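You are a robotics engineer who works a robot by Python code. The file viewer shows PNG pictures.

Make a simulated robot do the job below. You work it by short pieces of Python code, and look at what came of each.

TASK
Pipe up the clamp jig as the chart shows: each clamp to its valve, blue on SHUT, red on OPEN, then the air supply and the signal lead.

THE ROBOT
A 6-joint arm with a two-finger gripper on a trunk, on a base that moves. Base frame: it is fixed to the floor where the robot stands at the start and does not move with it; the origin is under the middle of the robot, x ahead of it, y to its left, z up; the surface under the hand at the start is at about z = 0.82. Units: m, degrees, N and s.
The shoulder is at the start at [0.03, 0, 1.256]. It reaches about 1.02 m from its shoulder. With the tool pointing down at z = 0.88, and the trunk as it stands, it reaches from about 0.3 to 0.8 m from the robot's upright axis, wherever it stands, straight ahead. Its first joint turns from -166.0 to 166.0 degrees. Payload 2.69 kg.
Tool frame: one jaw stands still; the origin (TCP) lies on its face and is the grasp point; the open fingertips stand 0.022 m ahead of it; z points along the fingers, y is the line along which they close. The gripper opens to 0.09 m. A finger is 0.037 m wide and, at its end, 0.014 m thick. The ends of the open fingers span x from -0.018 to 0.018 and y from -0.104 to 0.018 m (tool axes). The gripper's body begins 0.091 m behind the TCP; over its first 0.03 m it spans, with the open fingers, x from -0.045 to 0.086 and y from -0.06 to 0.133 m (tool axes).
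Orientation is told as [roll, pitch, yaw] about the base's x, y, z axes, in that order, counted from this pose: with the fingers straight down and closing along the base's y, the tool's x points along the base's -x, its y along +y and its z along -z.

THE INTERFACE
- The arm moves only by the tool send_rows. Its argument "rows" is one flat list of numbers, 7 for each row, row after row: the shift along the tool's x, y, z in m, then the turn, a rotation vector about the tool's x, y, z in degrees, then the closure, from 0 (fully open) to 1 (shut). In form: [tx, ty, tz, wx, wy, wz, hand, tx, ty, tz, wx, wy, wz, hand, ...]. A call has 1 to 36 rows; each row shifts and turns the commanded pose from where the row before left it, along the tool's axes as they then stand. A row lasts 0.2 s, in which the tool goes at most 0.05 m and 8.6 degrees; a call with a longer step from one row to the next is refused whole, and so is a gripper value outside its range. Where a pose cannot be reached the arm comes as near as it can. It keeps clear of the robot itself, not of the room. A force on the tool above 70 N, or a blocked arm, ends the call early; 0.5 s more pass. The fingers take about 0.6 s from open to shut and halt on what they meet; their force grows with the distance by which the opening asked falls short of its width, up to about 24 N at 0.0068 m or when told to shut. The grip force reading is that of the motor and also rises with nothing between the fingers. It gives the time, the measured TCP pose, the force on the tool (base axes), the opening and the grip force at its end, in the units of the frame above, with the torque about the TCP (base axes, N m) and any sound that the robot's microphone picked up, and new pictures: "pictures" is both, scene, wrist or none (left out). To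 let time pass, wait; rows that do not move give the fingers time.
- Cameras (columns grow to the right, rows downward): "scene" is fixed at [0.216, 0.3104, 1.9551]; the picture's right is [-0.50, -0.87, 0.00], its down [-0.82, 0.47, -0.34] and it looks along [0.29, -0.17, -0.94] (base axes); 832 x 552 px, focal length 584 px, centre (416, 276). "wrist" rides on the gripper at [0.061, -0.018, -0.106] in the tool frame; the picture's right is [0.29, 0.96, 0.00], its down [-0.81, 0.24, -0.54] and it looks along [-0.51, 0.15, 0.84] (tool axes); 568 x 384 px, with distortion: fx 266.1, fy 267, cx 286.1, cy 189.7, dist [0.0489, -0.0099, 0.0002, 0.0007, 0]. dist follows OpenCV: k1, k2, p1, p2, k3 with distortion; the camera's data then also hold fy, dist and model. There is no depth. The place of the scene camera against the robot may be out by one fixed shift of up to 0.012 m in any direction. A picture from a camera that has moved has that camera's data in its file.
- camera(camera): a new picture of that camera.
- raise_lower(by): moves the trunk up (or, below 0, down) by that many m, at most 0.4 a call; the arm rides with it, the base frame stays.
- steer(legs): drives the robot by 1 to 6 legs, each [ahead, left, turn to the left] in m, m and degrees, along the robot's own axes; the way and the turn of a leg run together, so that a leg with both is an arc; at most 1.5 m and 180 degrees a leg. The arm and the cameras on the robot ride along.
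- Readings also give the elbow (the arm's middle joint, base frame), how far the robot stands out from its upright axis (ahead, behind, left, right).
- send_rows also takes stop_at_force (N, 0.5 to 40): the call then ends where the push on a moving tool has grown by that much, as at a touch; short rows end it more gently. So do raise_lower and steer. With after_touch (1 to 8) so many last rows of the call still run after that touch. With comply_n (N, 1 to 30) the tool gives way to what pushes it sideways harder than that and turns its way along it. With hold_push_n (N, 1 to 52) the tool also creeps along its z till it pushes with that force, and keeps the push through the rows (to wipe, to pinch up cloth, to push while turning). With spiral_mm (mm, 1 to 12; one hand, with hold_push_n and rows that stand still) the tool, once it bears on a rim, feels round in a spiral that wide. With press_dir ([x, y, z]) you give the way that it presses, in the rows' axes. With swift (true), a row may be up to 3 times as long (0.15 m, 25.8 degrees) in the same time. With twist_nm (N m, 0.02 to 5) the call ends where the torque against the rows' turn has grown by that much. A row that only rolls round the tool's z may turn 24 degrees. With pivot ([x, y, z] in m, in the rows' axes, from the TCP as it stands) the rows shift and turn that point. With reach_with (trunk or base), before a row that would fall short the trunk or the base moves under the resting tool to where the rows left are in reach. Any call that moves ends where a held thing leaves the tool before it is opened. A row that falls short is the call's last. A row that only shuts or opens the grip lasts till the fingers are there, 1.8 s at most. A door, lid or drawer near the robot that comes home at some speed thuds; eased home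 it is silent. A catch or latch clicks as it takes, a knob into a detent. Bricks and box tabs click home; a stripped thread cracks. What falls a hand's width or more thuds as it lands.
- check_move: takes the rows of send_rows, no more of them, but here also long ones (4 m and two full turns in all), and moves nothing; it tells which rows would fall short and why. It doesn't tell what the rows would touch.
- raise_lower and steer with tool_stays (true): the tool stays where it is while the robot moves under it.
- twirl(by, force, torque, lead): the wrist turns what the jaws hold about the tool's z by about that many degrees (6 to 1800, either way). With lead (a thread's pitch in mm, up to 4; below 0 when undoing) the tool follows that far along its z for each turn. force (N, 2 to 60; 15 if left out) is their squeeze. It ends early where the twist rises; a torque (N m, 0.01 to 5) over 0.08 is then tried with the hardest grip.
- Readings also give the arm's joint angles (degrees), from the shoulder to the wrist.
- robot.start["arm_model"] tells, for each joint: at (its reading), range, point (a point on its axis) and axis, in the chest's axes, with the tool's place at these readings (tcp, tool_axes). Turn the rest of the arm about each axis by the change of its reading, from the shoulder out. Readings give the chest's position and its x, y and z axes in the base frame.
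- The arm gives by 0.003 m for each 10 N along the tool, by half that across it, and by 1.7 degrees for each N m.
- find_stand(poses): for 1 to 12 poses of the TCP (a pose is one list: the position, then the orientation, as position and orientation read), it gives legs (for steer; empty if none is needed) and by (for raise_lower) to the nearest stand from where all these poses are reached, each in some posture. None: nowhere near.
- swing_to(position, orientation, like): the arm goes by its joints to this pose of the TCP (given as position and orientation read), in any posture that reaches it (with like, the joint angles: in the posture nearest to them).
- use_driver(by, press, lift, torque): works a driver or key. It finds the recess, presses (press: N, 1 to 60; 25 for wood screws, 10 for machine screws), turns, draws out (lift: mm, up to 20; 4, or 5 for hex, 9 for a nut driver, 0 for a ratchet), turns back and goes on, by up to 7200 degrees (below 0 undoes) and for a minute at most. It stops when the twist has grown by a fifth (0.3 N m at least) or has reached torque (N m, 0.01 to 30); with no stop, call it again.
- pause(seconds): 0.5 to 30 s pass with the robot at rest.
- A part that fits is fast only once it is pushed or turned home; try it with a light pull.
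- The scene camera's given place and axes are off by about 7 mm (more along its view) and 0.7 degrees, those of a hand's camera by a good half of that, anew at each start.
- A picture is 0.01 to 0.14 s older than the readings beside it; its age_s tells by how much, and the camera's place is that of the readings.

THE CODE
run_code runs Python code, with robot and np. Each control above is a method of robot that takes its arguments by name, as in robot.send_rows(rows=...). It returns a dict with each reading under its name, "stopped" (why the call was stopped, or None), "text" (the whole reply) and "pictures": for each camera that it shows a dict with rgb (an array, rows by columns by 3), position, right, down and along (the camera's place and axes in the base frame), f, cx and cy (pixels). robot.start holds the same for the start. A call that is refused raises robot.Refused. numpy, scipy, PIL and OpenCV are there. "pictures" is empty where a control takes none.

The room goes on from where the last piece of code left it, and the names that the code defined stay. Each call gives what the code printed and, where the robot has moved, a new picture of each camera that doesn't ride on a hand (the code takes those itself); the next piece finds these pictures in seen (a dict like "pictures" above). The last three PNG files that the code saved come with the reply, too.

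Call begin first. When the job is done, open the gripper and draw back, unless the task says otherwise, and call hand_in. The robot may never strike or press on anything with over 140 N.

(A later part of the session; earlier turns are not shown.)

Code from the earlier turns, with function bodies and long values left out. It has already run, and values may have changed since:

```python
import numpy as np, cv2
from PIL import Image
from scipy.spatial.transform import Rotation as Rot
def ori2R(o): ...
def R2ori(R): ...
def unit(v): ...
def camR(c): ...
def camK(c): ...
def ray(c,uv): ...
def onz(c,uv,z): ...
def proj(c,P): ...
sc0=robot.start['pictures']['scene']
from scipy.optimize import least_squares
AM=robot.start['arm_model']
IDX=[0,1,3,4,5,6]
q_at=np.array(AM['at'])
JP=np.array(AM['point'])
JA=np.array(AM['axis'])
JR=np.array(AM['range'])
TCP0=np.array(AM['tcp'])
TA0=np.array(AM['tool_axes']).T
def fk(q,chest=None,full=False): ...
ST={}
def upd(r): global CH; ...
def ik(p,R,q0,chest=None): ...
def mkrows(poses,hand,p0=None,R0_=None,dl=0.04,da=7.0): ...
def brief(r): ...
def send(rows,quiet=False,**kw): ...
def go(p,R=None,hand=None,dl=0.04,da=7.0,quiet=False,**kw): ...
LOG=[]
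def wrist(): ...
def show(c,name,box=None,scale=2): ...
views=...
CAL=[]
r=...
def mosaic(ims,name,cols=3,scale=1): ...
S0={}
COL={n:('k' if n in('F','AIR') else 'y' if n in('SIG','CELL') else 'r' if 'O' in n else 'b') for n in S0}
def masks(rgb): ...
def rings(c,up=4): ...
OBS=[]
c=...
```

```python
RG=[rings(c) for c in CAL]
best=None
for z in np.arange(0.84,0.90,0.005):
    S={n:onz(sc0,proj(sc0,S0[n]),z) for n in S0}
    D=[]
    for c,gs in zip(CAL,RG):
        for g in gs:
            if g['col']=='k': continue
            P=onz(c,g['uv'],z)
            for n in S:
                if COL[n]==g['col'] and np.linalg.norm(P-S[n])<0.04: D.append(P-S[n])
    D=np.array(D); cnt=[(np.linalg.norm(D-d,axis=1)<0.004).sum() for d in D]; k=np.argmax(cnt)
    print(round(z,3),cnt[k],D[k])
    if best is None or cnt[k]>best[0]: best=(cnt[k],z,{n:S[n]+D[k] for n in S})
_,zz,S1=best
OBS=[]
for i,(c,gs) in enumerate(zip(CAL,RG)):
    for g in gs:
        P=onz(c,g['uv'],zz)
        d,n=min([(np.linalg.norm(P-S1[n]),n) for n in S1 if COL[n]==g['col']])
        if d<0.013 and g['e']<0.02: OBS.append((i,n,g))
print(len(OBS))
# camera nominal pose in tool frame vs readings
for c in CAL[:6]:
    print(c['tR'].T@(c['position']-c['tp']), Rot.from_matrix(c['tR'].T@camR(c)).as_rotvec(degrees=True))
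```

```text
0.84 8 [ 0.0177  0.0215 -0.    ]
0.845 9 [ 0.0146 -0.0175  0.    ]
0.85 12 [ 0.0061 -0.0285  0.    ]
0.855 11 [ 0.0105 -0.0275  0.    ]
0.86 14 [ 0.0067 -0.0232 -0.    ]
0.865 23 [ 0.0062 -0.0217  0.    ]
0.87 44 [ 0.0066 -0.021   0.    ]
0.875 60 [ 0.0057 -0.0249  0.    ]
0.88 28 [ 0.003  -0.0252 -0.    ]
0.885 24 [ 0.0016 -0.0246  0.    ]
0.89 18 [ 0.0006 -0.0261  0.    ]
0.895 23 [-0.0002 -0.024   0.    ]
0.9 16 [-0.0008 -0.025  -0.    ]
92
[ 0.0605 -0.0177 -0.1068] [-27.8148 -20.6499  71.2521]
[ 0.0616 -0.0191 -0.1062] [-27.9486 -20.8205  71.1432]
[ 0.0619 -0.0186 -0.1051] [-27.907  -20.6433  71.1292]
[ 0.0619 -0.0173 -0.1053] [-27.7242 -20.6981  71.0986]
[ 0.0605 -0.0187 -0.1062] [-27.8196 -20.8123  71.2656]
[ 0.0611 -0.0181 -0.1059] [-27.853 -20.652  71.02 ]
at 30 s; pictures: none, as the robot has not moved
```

```python
names=list(S1)
def orth(M):
    U,_,V=np.linalg.svd(M); return U@V
CP0=np.mean([c['tR'].T@(c['position']-c['tp']) for c in CAL],0)
CR0=Rot.from_matrix([orth(c['tR'].T@camR(c)) for c in CAL]).mean().as_matrix()
print(CP0,CR0)
def mkcam(c,p,R):
    d=dict(c); d['position']=p; d['right'],d['down'],d['along']=R[:,0],R[:,1],R[:,2]; return d
def poseA(c): 
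    R=orth(camR(c))@CR0.T; return c['position']-R@CP0,R
def poseB(c): return c['tp'],c['tR']
def ringcentre(c,g,z):
    P=onz(c,g['pts'][::4],z)[:,:2]
    A=np.c_[2*P,np.ones(len(P))]; s=np.linalg.lstsq(A,(P**2).sum(1),rcond=None)[0]
    return np.r_[s[:2],z],np.sqrt(s[2]+s[0]**2+s[1]**2)
UV=[proj(CAL[i],ringcentre(CAL[i],g,0.875)[0]) for i,n,g in OBS]
print('ring radius',np.median([ringcentre(CAL[i],g,0.875)[1] for i,n,g in OBS]))
def BA(pose,sp=0.001,sr=0.2):
    N=len(CAL)
    def cams(x):
        out=[]
        for i,c in enumerate(CAL):
            p,R=pose(c); e=x[6+60+6*i:6+60+6*i+6]
            p=p+e[:3]; R=Rot.from_rotvec(e[3:]).as_matrix()@R
            out.append(mkcam(c,p+R@(CP0+x[:3]),R@Rot.from_rotvec(x[3:6]).as_matrix()@CR0))
        return out
    def f(x):
        cs=cams(x); P=x[6:66].reshape(20,3)
        res=[(proj(cs[i],P[names.index(n)])-uv)/0.2 for (i,n,g),uv in zip(OBS,UV)]
        e=x[66:].reshape(N,6)
        return np.r_[np.ravel(res),e[:,:3].ravel()/sp,e[:,3:].ravel()/np.radians(sr),x[:3]/0.004,x[3:6]/np.radians(0.5),(P[:,2]-P[:,2].mean())/0.001]
    x0=np.r_[np.zeros(6),np.ravel([S1[n] for n in names]),np.zeros(6*N)]
    s=least_squares(f,x0,x_scale=0.001)
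    e=s.x[66:].reshape(N,6)
    print('cost',s.cost,'px',np.std(s.fun[:2*len(OBS)])*0.2,'he',s.x[:3],np.degrees(s.x[3:6]),'pose err',e[:,:3].std(0),np.degrees(e[:,3:].std(0)))
    return s.x
xa=BA(poseA); xb=BA(poseB)
for k,n in enumerate(names): print(n,xa[6:66].reshape(20,3)[k],xb[6:66].reshape(20,3)[k])
```

```text
[ 0.0614 -0.018  -0.106 ] [[ 0.2882 -0.8082 -0.5136]
 [ 0.9576  0.2436  0.154 ]
 [ 0.0007 -0.5362  0.8441]]
ring radius 0.010647566532739346
cost 8.41093393525006 px 0.02580203222407339 he [ 0.0017  0.0059 -0.0001] [-0.1628 -0.0701  0.1834] pose err [0.0004 0.0005 0.0005] [0.0441 0.0574 0.0334]
cost 8.175120128356205 px 0.026778871164016727 he [0.0015 0.0055 0.0021] [-0.188   0.0116  0.1472] pose err [0.0004 0.0004 0.0005] [0.0328 0.0397 0.0671]
F [0.7891 0.3584 0.8736] [0.7891 0.3583 0.8711]
AS [0.7761 0.2621 0.8736] [0.7761 0.262  0.8711]
AO [0.7713 0.2264 0.8737] [0.7714 0.2263 0.8711]
BS [0.7621 0.1581 0.8737] [0.7622 0.1578 0.8712]
BO [0.7573 0.1225 0.8737] [0.7574 0.1222 0.8712]
AIR [0.7474 0.0481 0.8737] [0.7476 0.0479 0.8712]
S1 [0.7418 0.0066 0.8737] [0.742  0.0063 0.8712]
S2 [ 0.7364 -0.033   0.8737] [ 0.7367 -0.0334  0.8712]
S3 [ 0.7311 -0.0727  0.8737] [ 0.7314 -0.0731  0.8711]
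S4 [ 0.7258 -0.1123  0.8737] [ 0.7261 -0.1127  0.8711]
O1 [0.7853 0.0007 0.8737] [0.7855 0.0004 0.8711]
O2 [ 0.78   -0.0389  0.8736] [ 0.7803 -0.0392  0.8711]
O3 [ 0.7746 -0.0786  0.8737] [ 0.7749 -0.0789  0.8711]
O4 [ 0.7692 -0.1181  0.8737] [ 0.7696 -0.1185  0.8711]
SIG [ 0.7202 -0.1538  0.8737] [ 0.7206 -0.1543  0.8711]
CS [ 0.71   -0.2282  0.8737] [ 0.7104 -0.2288  0.8711]
CO [ 0.7052 -0.2638  0.8737] [ 0.7056 -0.2645  0.8711]
DS [ 0.6961 -0.3323  0.8737] [ 0.6965 -0.3331  0.8711]
DO [ 0.6913 -0.368   0.8737] [ 0.6918 -0.3688  0.8709]
CELL [ 0.6785 -0.4642  0.8735] [ 0.6789 -0.4648  0.8711]
at 30 s; pictures: none, as the robot has not moved
```

```python
views=[([0.66,-0.02,1.0],[0,35,0]),([0.68,-0.04,0.98],[35,10,0]),([0.70,-0.06,0.98],[-30,10,0]),([0.68,-0.06,0.97],[0,-35,-25]),([0.68,-0.08,0.96],[0,-38,20])]
for p,o in views:
    q,e=ik(np.array(p),ori2R(o),ST['q']); print(q.round(0),round(e,4))
    if e>1e-3: continue
    r=go(p,ori2R(o),quiet=True)
    print('   ',np.array(r['position'])-p,np.array(r['orientation'])-o, (fk(ST['q'])[0]-ST['p']))
    CAL.append(wrist())
go([0.60,0.0,0.97],ori2R([0,0,0]),quiet=True)
PL=[]
for p,o in [([0.62,0.09,0.90],[0,20,0]),([0.56,0.24,0.92],[0,20,0]),([0.48,0.38,0.92],[0,20,0])]:
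    go(p,ori2R(o)); PL.append(wrist())
mosaic(CAL[14:],'a.png'); show(PL[0],'b.png',scale=3); mosaic(PL[1:],'c.png',cols=1,scale=2)
```

```text
[  2.  78.   0.  35.  -1. 102.  -1.] 0.0
    [-0.0017  0.0005  0.0006] [0.1 0.  0.1] [-0.0029  0.0007  0.0026]
[ 15.  67.   0.  62.  33.  73. -27.] 0.0
    [-0.0012 -0.0004  0.0012] [0.1 0.2 0.1] [-0.0026  0.0011  0.0023]
[ -5.  66.   0.  62. -32.  68.  18.] 0.0
    [-0.0002  0.0006 -0.0004] [-0.1 -0.2  0. ] [-0.0013  0.0003  0.0036]
[   0.   49.    0.  106. -120.   16.  142.] 0.0
    [ 0.0006 -0.0013 -0.001 ] [0.  0.1 0.3] [-0.002  0.001  0.003]
[ 14.  52.   0. 105. -66. -22.  36.] 0.0
    [0.     0.0128 0.0065] [ -0.2   2.3 -30.6] [-0.0016  0.0018  0.0024]
t 43.2 p [0.6628, -0.0483, 0.9666] o [-0.7, -27.4, -7.9] F [-0.3, 0.0, -0.3] w 0.0899 g 0.1 q [3.3, 47.3, 0.0, 107.3, -127.2, 3.6, 131.3] stop None {}
t 46.1 p [0.5576, 0.2422, 0.919] o [-0.1, 20.0, 0.3] F [0.4, 0.1, -0.2] w 0.0899 g 0.1 q [-21.7, 62.9, 0.0, 76.9, 8.3, 59.0, 16.0] stop None {}
t 48.3 p [0.4832, 0.3818, 0.9186] o [0.0, 19.9, -0.2] F [0.8, 0.0, 0.5] w 0.0899 g 0.1 q [-35.4, 63.0, 0.0, 76.8, 13.7, 57.2, 26.6] stop None {}
at 48 s; pictures: scene, a.png, b.png, c.png
```

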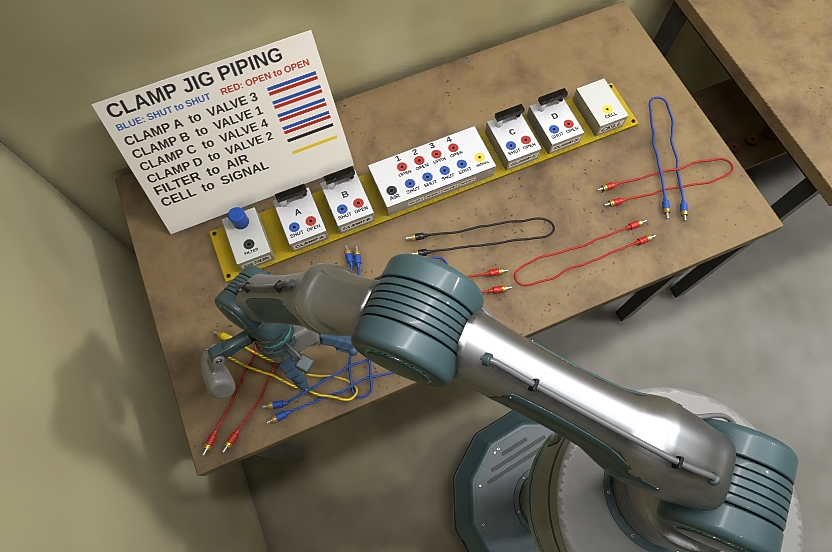

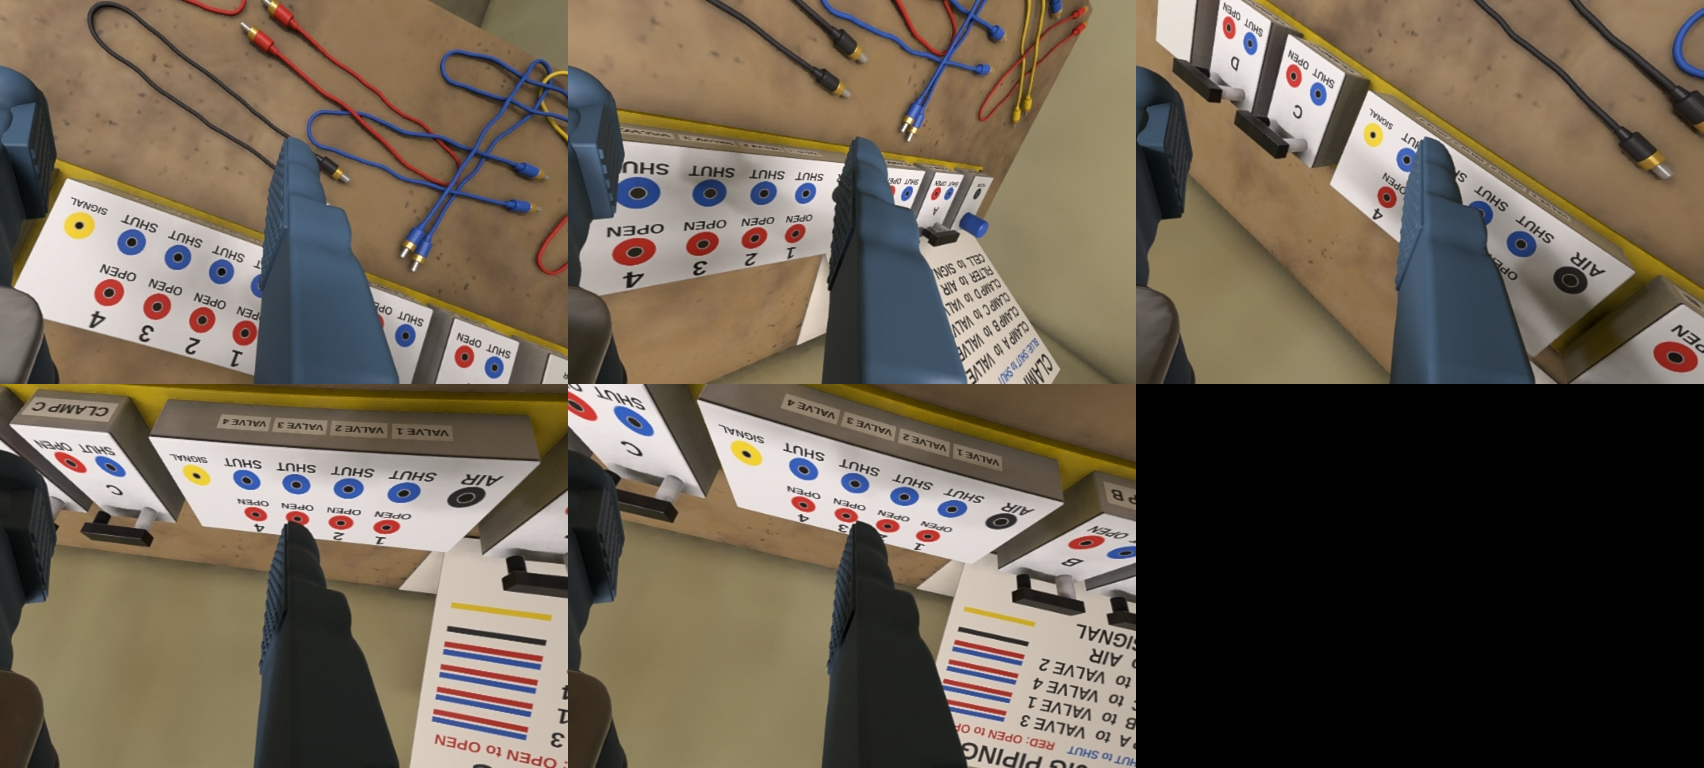

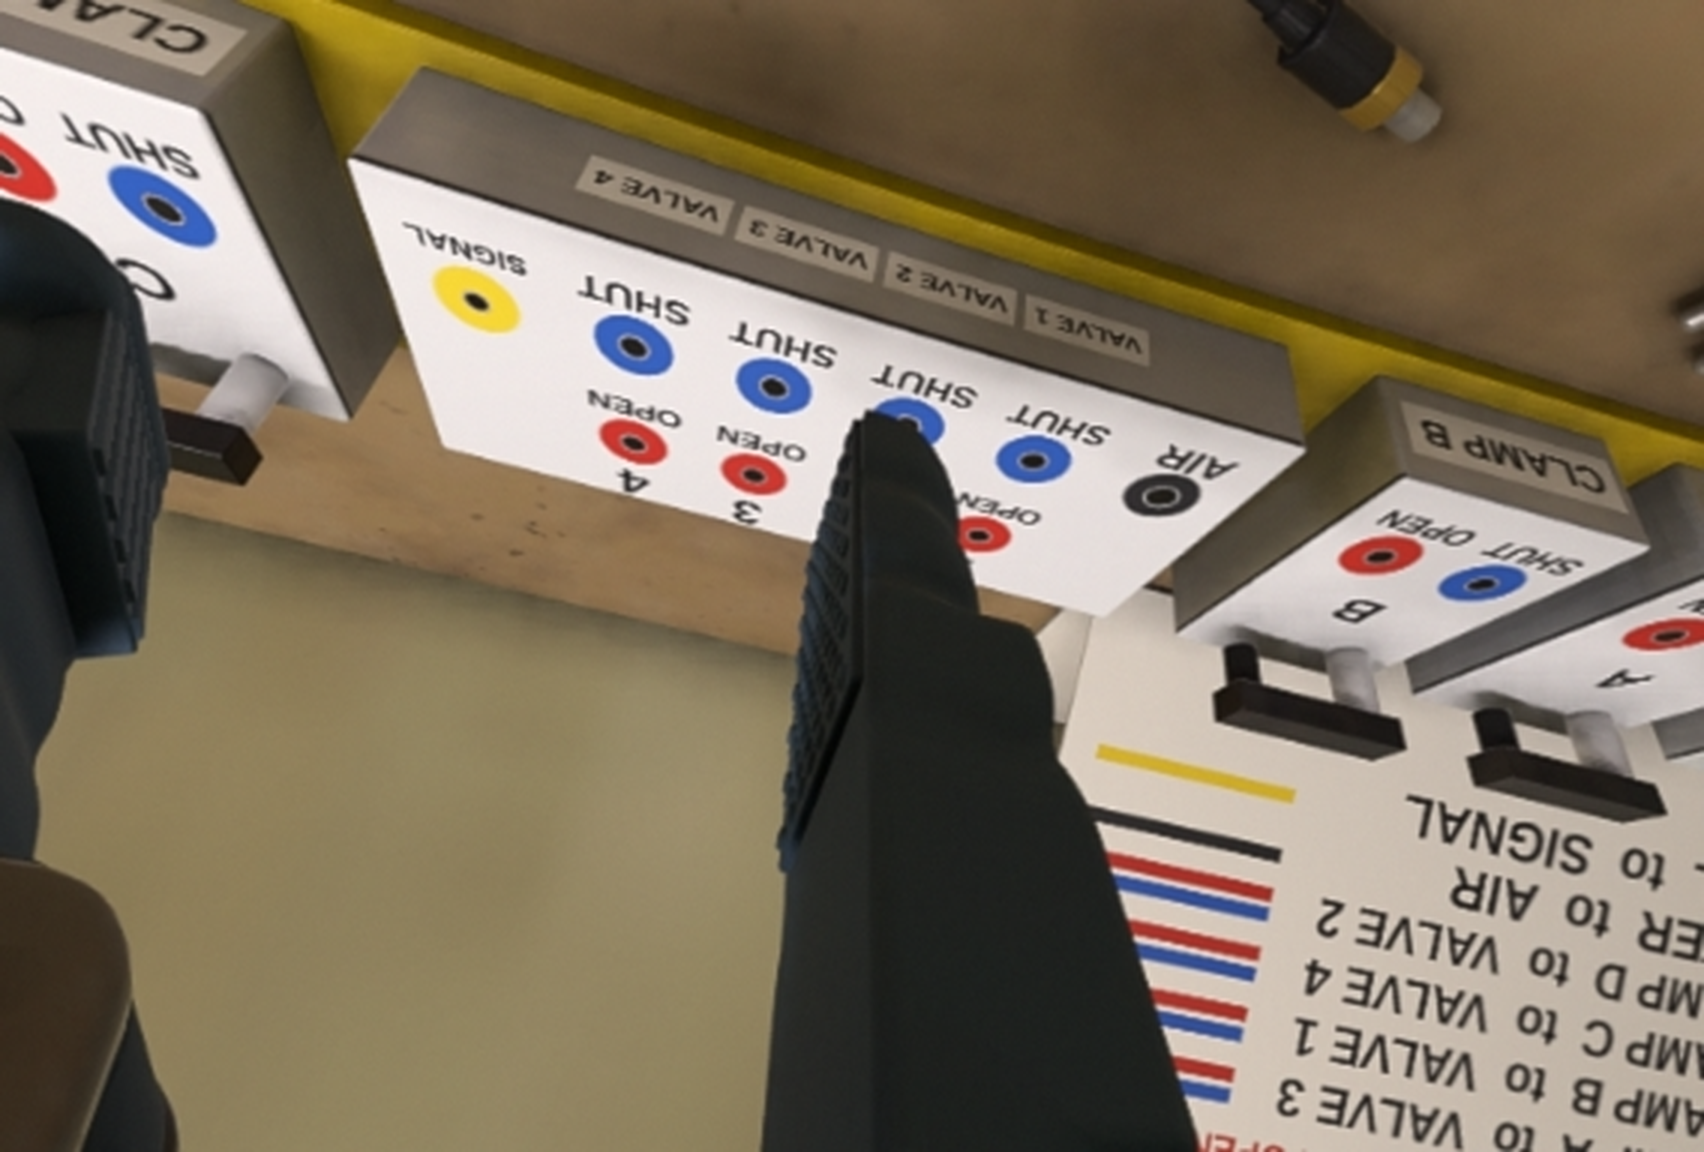

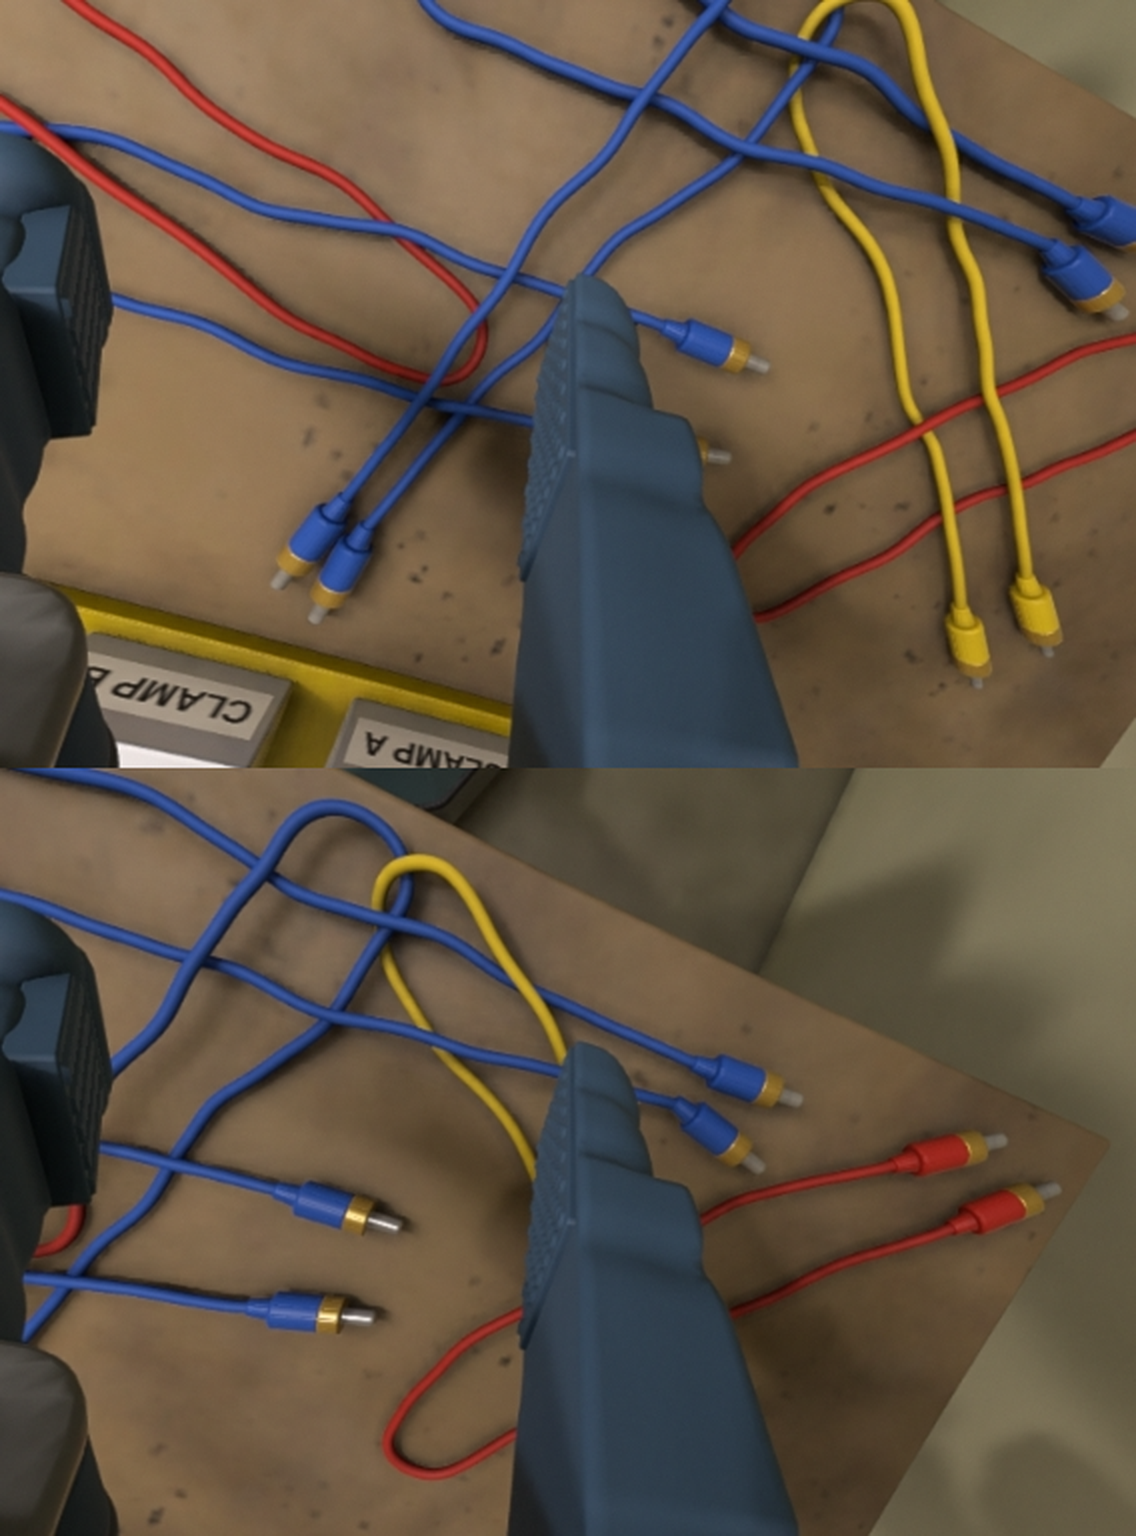

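```python
CAL.append(PL[0])
S1={n:xa[6:66].reshape(20,3)[k] for k,n in enumerate(names)}
def poseM(c):
    (p1,R1),(p2,R2)=poseA(c),poseB(c)
    return (p1+p2)/2,orth(R1+R2)
HE=xa[:6].copy()
def cam(c):
    p,R=poseM(c); return mkcam(c,p+R@(CP0+HE[:3]),R@Rot.from_rotvec(HE[3:6]).as_matrix()@CR0)
OBS=[]
for i,c in enumerate(CAL):
    for g in rings(c):
        P=onz(cam(c),g['uv'],0.8735)
        d,n=min([(np.linalg.norm(P-S1[n]),n) for n in S1 if COL[n]==g['col']])
        if d<0.012 and g['e']<0.02 and abs(ringcentre(cam(c),g,0.8735)[1]-0.0106)<0.001: OBS.append((i,n,g))
UV=[proj(cam(CAL[i]),ringcentre(cam(CAL[i]),g,0.8735)[0]) for i,n,g in OBS]
print(len(OBS))
xa=BA(poseA,0.0006,0.06); xb=BA(poseB,0.0006,0.06); xm=BA(poseM,0.0004,0.05)
HE=xm[:6].copy(); SK={n:xm[6:66].reshape(20,3)[k] for k,n in enumerate(names)}
for n in names: print(n,SK[n])
print('radius',np.median([ringcentre(cam(CAL[i]),g,SK['S1'][2])[1] for i,n,g in OBS]))
# scene camera pose from sockets
sc=seen['scene']
show(CAL[19],'a.png',box=(400,0,500,60),scale=12)
show(PL[2],'b.png',box=(110,190,220,300),scale=10)
show(CAL[15],'c.png',box=(30,160,170,290),scale=9)
```

```text
145
cost 30.687768239815735 px 0.038902260928123295 he [0.0021 0.0058 0.0008] [-0.1288 -0.0939  0.211 ] pose err [0.0005 0.0004 0.0005] [0.0246 0.0153 0.0208]
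cost 28.10137765339398 px 0.04145239631856437 he [0.0017 0.0054 0.0016] [-0.1802 -0.0444  0.1861] pose err [0.0004 0.0005 0.0005] [0.0197 0.011  0.0342]
cost 32.44163565212159 px 0.04453560459416305 he [0.002  0.0056 0.0013] [-0.161  -0.0845  0.1942] pose err [0.0003 0.0003 0.0004] [0.0184 0.0138 0.0218]
F [0.7892 0.358  0.8722]
AS [0.7761 0.2618 0.8723]
AO [0.7713 0.226  0.8723]
BS [0.7621 0.1577 0.8723]
BO [0.7573 0.1221 0.8723]
AIR [0.7474 0.0478 0.8724]
S1 [0.7418 0.0063 0.8724]
S2 [ 0.7365 -0.0333  0.8723]
S3 [ 0.7312 -0.073   0.8723]
S4 [ 0.7259 -0.1126  0.8723]
O1 [0.7853 0.0004 0.8724]
O2 [ 0.78   -0.0392  0.8723]
O3 [ 0.7747 -0.0789  0.8723]
O4 [ 0.7694 -0.1185  0.8723]
SIG [ 0.7204 -0.1541  0.8722]
CS [ 0.7103 -0.2287  0.8721]
CO [ 0.7055 -0.2644  0.8719]
DS [ 0.6963 -0.3329  0.8719]
DO [ 0.6915 -0.3687  0.8718]
CELL [ 0.6785 -0.4648  0.872 ]
radius 0.010745977495155795
at 48 s; pictures: a.png, b.png, c.png
```

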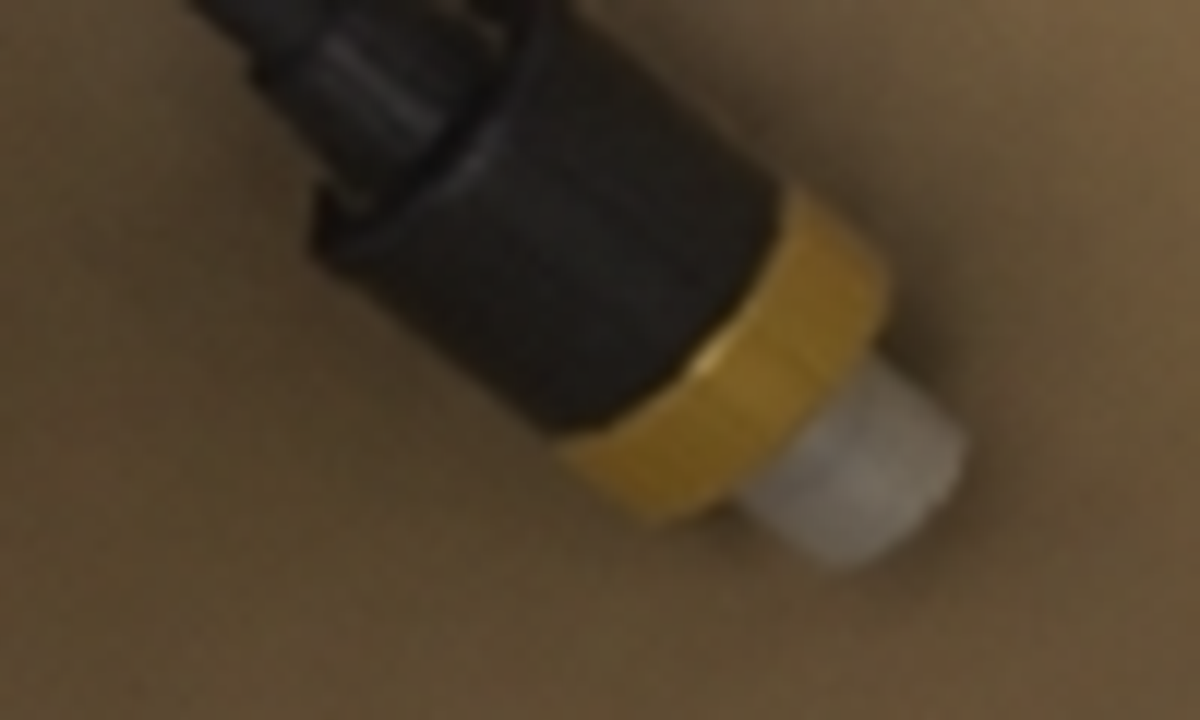

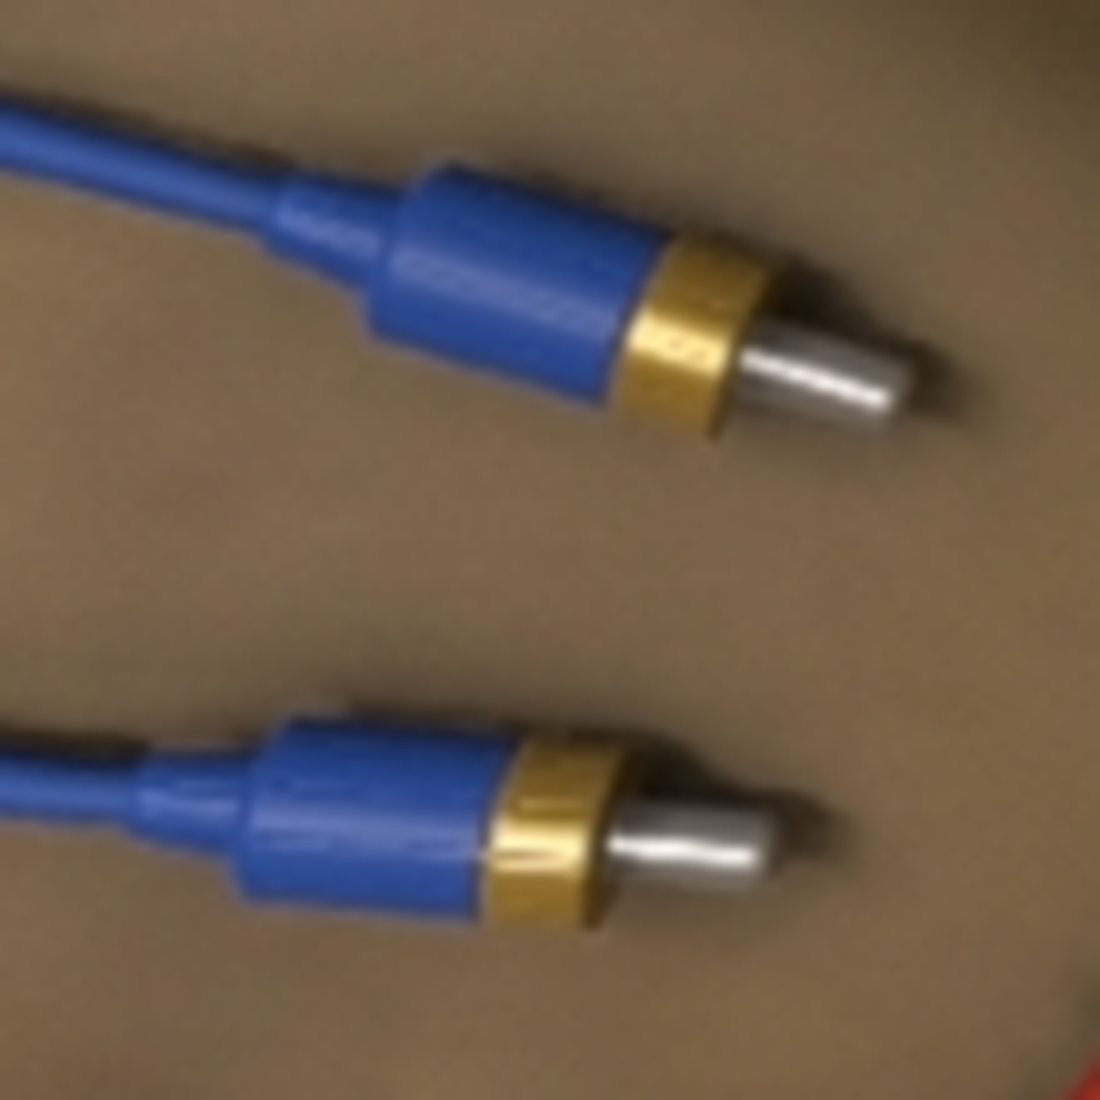

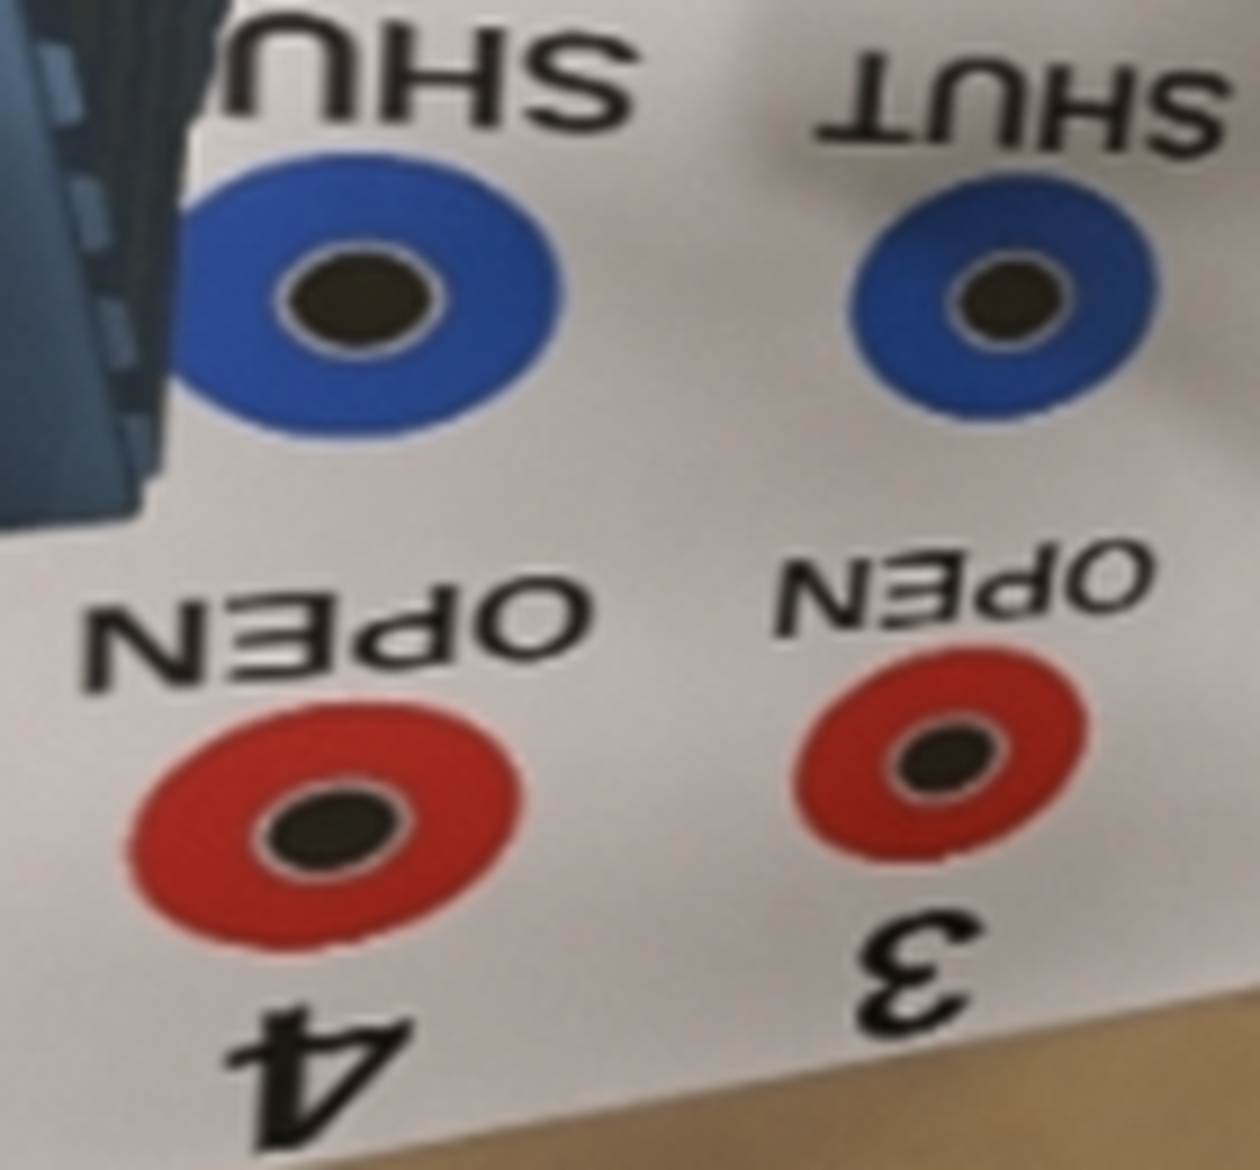

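```python
def tri(cs,uvs):
    A=np.zeros((3,3)); b=np.zeros(3)
    for c,uv in zip(cs,uvs):
        d=ray(c,uv)[0]; M=np.eye(3)-np.outer(d,d); A+=M; b+=M@np.array(c['position'])
    P=np.linalg.solve(A,b)
    return P,max(np.linalg.norm(proj(c,P)-uv) for c,uv in zip(cs,uvs))
def ortho(c,x0,x1,y0,y1,z,res=0.0005):
    xs=np.arange(x1,x0,-res); ys=np.arange(y1,y0,-res)
    X,Y=np.meshgrid(xs,ys,indexing='ij')
    P=np.c_[X.ravel(),Y.ravel(),np.full(X.size,z)]
    uv=proj(c,P); uv[((P-c['position'])@c['along'])<0.02]=-10
    uv=uv.reshape(X.shape+(2,)).astype(np.float32)
    return cv2.remap(c['rgb'],uv[...,0],uv[...,1],cv2.INTER_CUBIC)
def hp(im):
    g=cv2.cvtColor(im,cv2.COLOR_RGB2GRAY).astype(np.float32); return cv2.GaussianBlur(g,(0,0),1.5)-cv2.GaussianBlur(g,(0,0),8)
for (ca,cb,box) in [(PL[1],CAL[3],(0.65,0.71,0.22,0.29)),(CAL[2],CAL[3],(0.66,0.71,0.22,0.28)),(CAL[14],CAL[0],(0.64,0.68,-0.10,0.03))]:
    sc_=[]
    zs=np.arange(0.812,0.832,0.001)
    for z in zs:
        a=hp(ortho(cam(ca),*box,z)); b=hp(ortho(cam(cb),*box,z)); sc_.append(np.corrcoef(a.ravel(),b.ravel())[0,1])
    print(zs[np.argmax(sc_)],np.round(sc_,2))
# scene camera
sc=seen['scene']
def scene_rings(c,up=6):
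    out={}
    m=masks(cv2.resize(c['rgb'],None,fx=up,fy=up,interpolation=cv2.INTER_CUBIC))
    for n in names:
        uv0=proj(sc0,S0[n])
        mm=m[COL[n]].astype(np.uint8)
        x,y=((uv0+0.5)*up).astype(int); sub=mm[y-45:y+45,x-45:x+45]
        cs,_=cv2.findContours(sub.copy(),cv2.RETR_EXTERNAL,cv2.CHAIN_APPROX_NONE)
        if not cs: continue
        k=max(cs,key=cv2.contourArea); M=cv2.moments(k)
        out[n]=(np.array([M['m10']/M['m00']+x-45,M['m01']/M['m00']+y-45])+0.5)/up-0.5
    return out
su=scene_rings(sc)
def scam(c,x=None):
    x=SE if x is None else x
    return mkcam(c,np.array(c['position'])+x[:3],Rot.from_rotvec(x[3:]).as_matrix()@orth(camR(c)))
def f(x): return np.r_[np.ravel([(proj(scam(sc,x),SK[n])-su[n])/0.15 for n in su]),x[:3]/0.01,x[3:]/np.radians(0.7)]
s=least_squares(f,np.zeros(6),x_scale=0.001); SE=s.x; print(SE[:3],np.degrees(SE[3:]),np.abs(s.fun[:-6]).max()*0.15, sc['position'])
show(ortho(cam(PL[2]),0.52,0.61,0.28,0.37,0.829,0.0001),'a.png',scale=1)
show(ortho(scam(sc),0.25,0.95,-0.72,0.68,0.824,0.001),'b.png',scale=1.2)
```

```text
0.8200000000000001 [-0.06 -0.02  0.03  0.1   0.19  0.29  0.39  0.46  0.49  0.48  0.43  0.36  0.26  0.15  0.05 -0.03 -0.08 -0.11 -0.13 -0.14]
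0.8220000000000001 [-0.05 -0.02  0.01  0.06  0.12  0.18  0.25  0.31  0.36  0.39  0.4   0.39  0.35  0.31  0.25  0.2   0.15  0.11  0.07  0.05]
0.8190000000000001 [0.12 0.14 0.15 0.16 0.17 0.18 0.18 0.19 0.18 0.18 0.17 0.16 0.15 0.14 0.12 0.11 0.09 0.08 0.07 0.06]
[-0.0046 -0.0057  0.0063] [-0.114  -0.3103 -0.812 ] 0.0976904536038319 [0.216  0.3104 1.9551]
at 48 s; pictures: a.png, b.png
```

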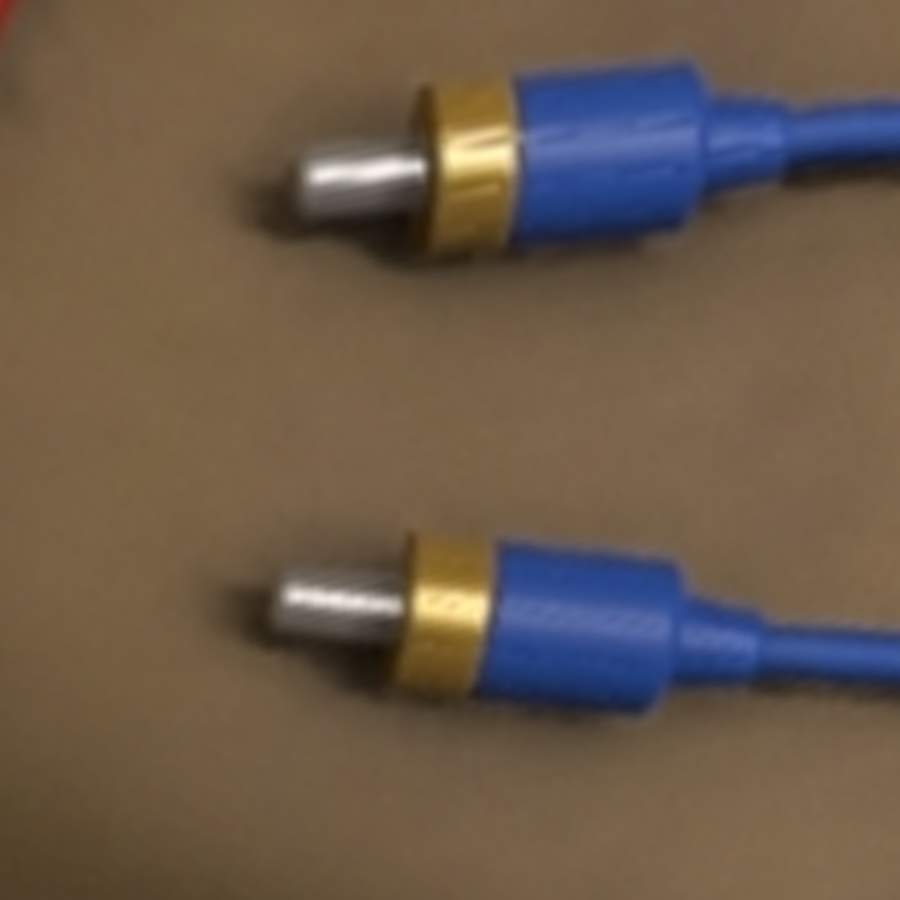

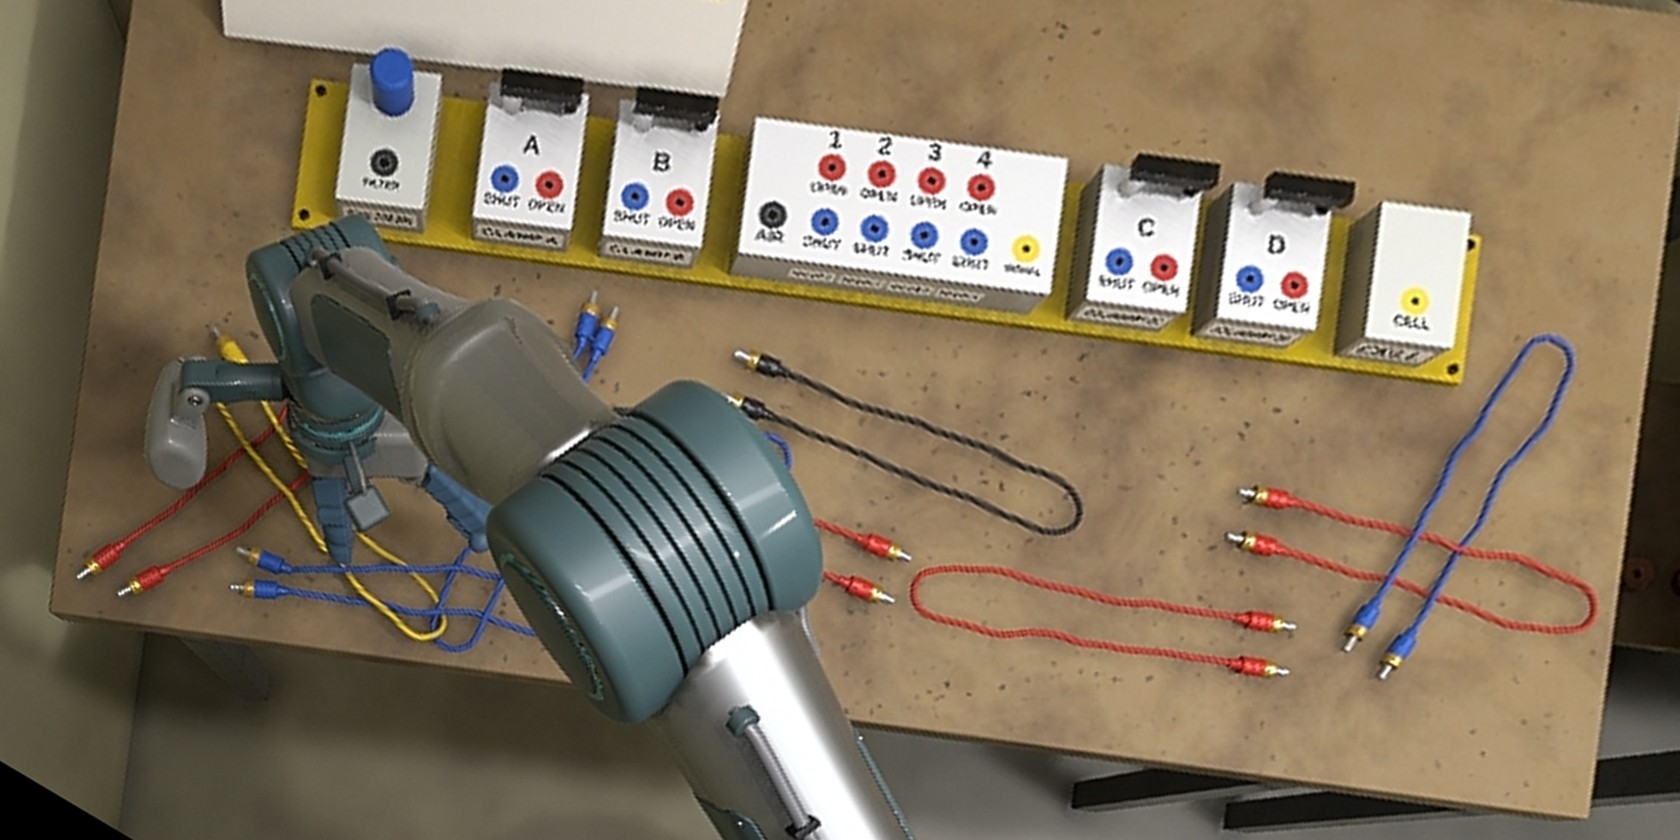

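```python
ZT=0.8205
L1=np.linalg.norm(JP[3]-JP[1]); L2=np.linalg.norm(JP[5]-JP[3]); L3=0.238
v=JP[3]-JP[1]; O1_=np.degrees(np.arctan2(np.hypot(*v[:2]),v[2]))-q_at[1]
v=JP[5]-JP[3]; O2_=np.degrees(np.arctan2(np.hypot(*v[:2]),v[2]))-q_at[1]-q_at[3]
def Rz(a): a=np.radians(a); return np.array([[np.cos(a),-np.sin(a),0],[np.sin(a),np.cos(a),0],[0,0,1]])
def Ry(a): a=np.radians(a); return np.array([[np.cos(a),0,np.sin(a)],[0,1,0],[-np.sin(a),0,np.cos(a)]])
def Rx(a): a=np.radians(a); return np.array([[1,0,0],[0,np.cos(a),-np.sin(a)],[0,np.sin(a),np.cos(a)]])
def wrap(a): return (np.array(a)+180)%360-180
def shoulder(chest=None):
    cp,cR=CH if chest is None else chest
    return cp+cR@JP[1]+np.array([0.0025,-0.001,-0.0025]),cR
def afk(q,chest=None):
    S,cR=shoulder(chest); B=cR@Rz(-q[0])
    E=S+B@Ry(q[1]+O1_)@[0,0,L1]; W=E+B@Ry(q[1]+q[3]+O2_)@[0,0,L2]
    R=B@Ry(q[1]+q[3]-0.15)@Rz(q[4])@Ry(q[5])@Rz(q[6])
    return W+L3*R[:,2],R,E,W
def aik(p,R,sgn=1,chest=None):
    S,cR=shoulder(chest); W=cR.T@(p-L3*R[:,2]-S)
    q=np.zeros(7); q[0]=-np.degrees(np.arctan2(W[1],W[0])); d=np.linalg.norm(W)
    if d>L1+L2-1e-4: return None
    al=np.degrees(np.arctan2(np.hypot(W[0],W[1]),W[2]))
    a1=al-np.degrees(np.arccos(np.clip((d*d+L1*L1-L2*L2)/(2*d*L1),-1,1))); a2=al+np.degrees(np.arccos(np.clip((d*d+L2*L2-L1*L1)/(2*d*L2),-1,1)))
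    q[1]=a1-O1_; q[3]=a2-O2_-q[1]
    M=(cR@Rz(-q[0])@Ry(q[1]+q[3]-0.15)).T@R
    q[5]=sgn*np.degrees(np.arccos(np.clip(M[2,2],-1,1)))
    q[4]=np.degrees(np.arctan2(sgn*M[1,2],sgn*M[0,2])); q[6]=np.degrees(np.arctan2(sgn*M[2,1],-sgn*M[2,0]))
    return q
def margin(q):
    if q is None: return -999
    return min((q[IDX]-JR[IDX,0]).min(),(JR[IDX,1]-q[IDX]).min(),abs(q[5])-5)
for c in CAL[-7:]:
    print(c['q'],aik(c['tp'],c['tR'],np.sign(c['q'][5])).round(1),afk(c['q'])[0]-c['tp'])
def interp(p0,R0_,p1,R1,dl=0.02,da=4):
    rv=Rot.from_matrix(R0_.T@R1).as_rotvec(); p1=np.array(p1,float)
    n=int(max(1,np.ceil(np.linalg.norm(p1-p0)/dl),np.ceil(np.degrees(np.linalg.norm(rv))/da)))
    return [(p0+(p1-p0)*t,R0_@Rot.from_rotvec(rv*t).as_matrix()) for t in np.arange(1,n+1)/n]
def pathq(poses,p0=None,R0_=None,q0=None,chest=None):
    p=ST['p'] if p0 is None else p0; R=ST['R'] if R0_ is None else R0_; q=ST['q'] if q0 is None else q0
    sgn=np.sign(q[5]); Q=[]
    for pt,Rt in poses:
        for pp,RR in interp(p,R,pt,Rt):
            qq=aik(pp,RR,sgn,chest)
            if qq is None: return None,-999
            q=q+wrap(qq-q); Q.append(q)
        p,R=np.array(pt,float),Rt
    return np.array(Q),min(margin(q) for q in Q)
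def jpath(q1,q0=None,step=5.):
    q0=aik(ST['p'],ST['R'],np.sign(ST['q'][5])) if q0 is None else q0
    n=int(max(1,np.ceil(np.abs(q1-q0).max()/step)))
    return [afk(q0+(q1-q0)*t)[:2] for t in np.arange(1,n+1)/n]
def frame(z,x):
    z=unit(z); x=unit(np.array(x)-z*np.dot(z,x)); return np.stack([x,np.cross(z,x),z],1)
scc=scam(sc)
pV=scc['position']+0.55*ray(scc,(400,276))[0]; print(pV)
vd=unit(pV-scc['position'])
for zdir in [scc['right']*-1,scc['right'],scc['down']*-1,scc['down']]:
    z=unit(zdir-vd*np.dot(vd,zdir))
    for x in [vd,-vd,np.cross(vd,z),-np.cross(vd,z)]:
        q=aik(pV,frame(z,x)); print(z,x,None if q is None else q.round(0),round(margin(q)))
```

```text
[  0.1  66.7   0.   56.  -12.8  67.2 -44.1] [  0.4  67.5   0.   54.6 -12.6  68.  -44.6] [-0.002   0.003   0.0022]
[  1.5  75.6   0.   38.8  -0.8 100.3  -1.4] [  1.7  76.4   0.   37.4  -0.9 101.1  -1.7] [-0.001   0.0027  0.002 ]
[ 14.5  66.2   0.   63.2  32.8  72.8 -27.7] [ 14.8  66.8   0.   62.3  32.9  73.5 -27.7] [-0.0006  0.0033  0.0012]
[ -4.9  65.4   0.   63.1 -31.9  67.2  19. ] [ -4.6  65.8   0.   62.7 -31.8  67.4  18.6] [-0.0001  0.003   0.0024]
[   0.4   49.1    0.   106.6 -120.9   16.1  142.3] [   0.8   49.3    0.   106.3 -121.1   15.6  142.1] [-0.0004  0.0029  0.0016]
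[   4.5   48.9    0.   108.6 -164.3   13.7  169.7] [   4.9   49.1    0.   108.4 -165.3   13.5  170.3] [-0.0001  0.0037  0.0011]
[   3.3   47.3    0.   107.3 -127.2    3.6  131.3] [   3.7   47.6    0.   107.  -126.6    3.1  130.4] [-0.0003  0.0028  0.0018]
[0.3821 0.2213 1.4453]
[0.5029 0.864  0.0267] [ 0.3104 -0.1516 -0.9384] [  -3.  -17.    0.  148.  114.   67. -157.] -1
[0.5029 0.864  0.0267] [-0.3104  0.1516  0.9384] [ -3. -17.   0. 148. 114.  67.  23.] -1
[0.5029 0.864  0.0267] [ 0.8067 -0.4802  0.3444] [ -3. -17.   0. 148. 114.  67. 113.] -1
[0.5029 0.864  0.0267] [-0.8067  0.4802 -0.3444] [ -3. -17.   0. 148. 114.  67. -67.] -1
[-0.5029 -0.864  -0.0267] [ 0.3104 -0.1516 -0.9384] [-42.  36.   0.  77. -38. 150. 166.] -35
[-0.5029 -0.864  -0.0267] [-0.3104  0.1516  0.9384] [-42.  36.   0.  77. -38. 150. -14.] -35
[-0.5029 -0.864  -0.0267] [-0.8067  0.4802 -0.3444] [-42.  36.   0.  77. -38. 150.  76.] -35
[-0.5029 -0.864  -0.0267] [ 0.8067 -0.4802  0.3444] [ -42.   36.    0.   77.  -38.  150. -104.] -35
[ 0.8067 -0.4802  0.3444] [ 0.3104 -0.1516 -0.9384] [-65.  11.   0. 133. -98. 110. 144.] 5
[ 0.8067 -0.4802  0.3444] [-0.3104  0.1516  0.9384] [-65.  11.   0. 133. -98. 110. -36.] 5
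[ 0.8067 -0.4802  0.3444] [-0.5029 -0.864  -0.0267] [-65.  11.   0. 133. -98. 110.  54.] 5
[ 0.8067 -0.4802  0.3444] [0.5029 0.864  0.0267] [ -65.   11.    0.  133.  -98.  110. -126.] 5
[-0.8067  0.4802 -0.3444] [ 0.3104 -0.1516 -0.9384] [ -11.   21.    0.   88.   48.  123. -134.] -8
[-0.8067  0.4802 -0.3444] [-0.3104  0.1516  0.9384] [-11.  21.   0.  88.  48. 123.  46.] -8
[-0.8067  0.4802 -0.3444] [0.5029 0.864  0.0267] [-11.  21.   0.  88.  48. 123. 136.] -8
[-0.8067  0.4802 -0.3444] [-0.5029 -0.864  -0.0267] [-11.  21.   0.  88.  48. 123. -44.] -8
at 48 s; pictures: none, as the robot has not moved
```

```python
def shoulder(chest=None):
    cp,cR=CH if chest is None else chest
    return cp+cR@JP[1]+np.array([0.003,-0.004,-0.0045]),cR
def run(poses,hand=None,minm=3,quiet=False,dl=0.04,da=7.,**kw):
    Q,m=pathq(poses)
    if m<minm: raise RuntimeError(f'path margin {m}')
    r=send(mkrows(poses,ST['hand'] if hand is None else hand,dl=dl,da=da),quiet=quiet,**kw)
    e=np.linalg.norm(ST['p']-poses[-1][0]); ea=np.degrees(Rot.from_matrix(ST['R'].T@poses[-1][1]).magnitude())
    if (e>0.006 or ea>2) and not r['stopped']: print(r['text']); raise RuntimeError(f'fell short {e} {ea}')
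    return r
def scene():
    c=dict(robot.camera(camera='scene')['pictures']['scene']); c['tp']=ST['p'].copy(); c['tR']=ST['R'].copy(); return scam(c)
pV=scc['position']+0.58*ray(scc,(230,210))[0]; vd=unit(pV-scc['position']); print(pV)
z=unit(np.array([0.6,0.8,0])-vd*np.dot(vd,[0.6,0.8,0]))
for x in [-vd,np.cross(vd,z),-np.cross(vd,z)]:
    q=aik(pV,frame(z,x)); print(q.round(0),margin(q))
run([(ST['p']+[0,0,0.2],ST['R'])])
GV=[]
q=aik(pV,frame(z,-vd)); P=jpath(q); print(np.array([p for p,R in P])[::3])
run(P); GV.append(scene())
run([(pV,frame(z,-np.cross(vd,z)))]); GV.append(scene())
run([(pV,frame(z,-vd))],hand=0.78); GV.append(scene())
for k,n in enumerate('abc'): show(GV[k],n+'.png',box=(150,20,560,400),scale=3)
```

```text
[0.5139 0.329  1.4672]
[-19.  11.   0. 127. 138.  77.   2.] 19.965638685347713
[-19.  11.   0. 127. 138.  77.  92.] 19.965638685347713
[-19.  11.   0. 127. 138.  77. -88.] 19.965638685347713
t 50.0 p [0.4839, 0.3795, 1.1207] o [0.0, 19.9, -0.5] F [-1.0, -0.2, -0.2] w 0.0899 g 0.1 q [-35.4, 44.7, 0.0, 77.9, 11.9, 73.8, 30.7] stop None {}
[[0.4709 0.3856 1.1292]
 [0.4386 0.4054 1.1615]
 [0.4183 0.425  1.2022]
 [0.4108 0.4404 1.2487]
 [0.4157 0.4479 1.2978]
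 [0.4311 0.4442 1.3464]
 [0.4541 0.427  1.3914]
 [0.4807 0.3949 1.4299]
 [0.5063 0.3478 1.4595]]
t 55.7 p [0.5116, 0.3266, 1.466] o [126.7, 58.7, 4.6] F [0.2, -0.4, 0.2] w 0.0899 g 0.0 q [-18.7, 10.9, 0.0, 127.5, 138.1, 77.0, 1.8] stop None {}
t 58.8 p [0.5144, 0.3301, 1.4702] o [110.5, -25.0, -37.3] F [0.2, 0.0, 0.1] w 0.0899 g 0.0 q [-19.1, 11.2, 0.0, 127.0, 138.7, 76.9, -88.9] stop None {}
t 61.8 p [0.5149, 0.3296, 1.4646] o [127.3, 58.5, 5.0] F [0.2, -0.3, 0.3] w 0.0199 g 0.0 q [-19.0, 11.5, 0.0, 127.3, 138.6, 77.5, 1.2] stop None {}
at 62 s; pictures: scene, a.png, b.png, c.png
```

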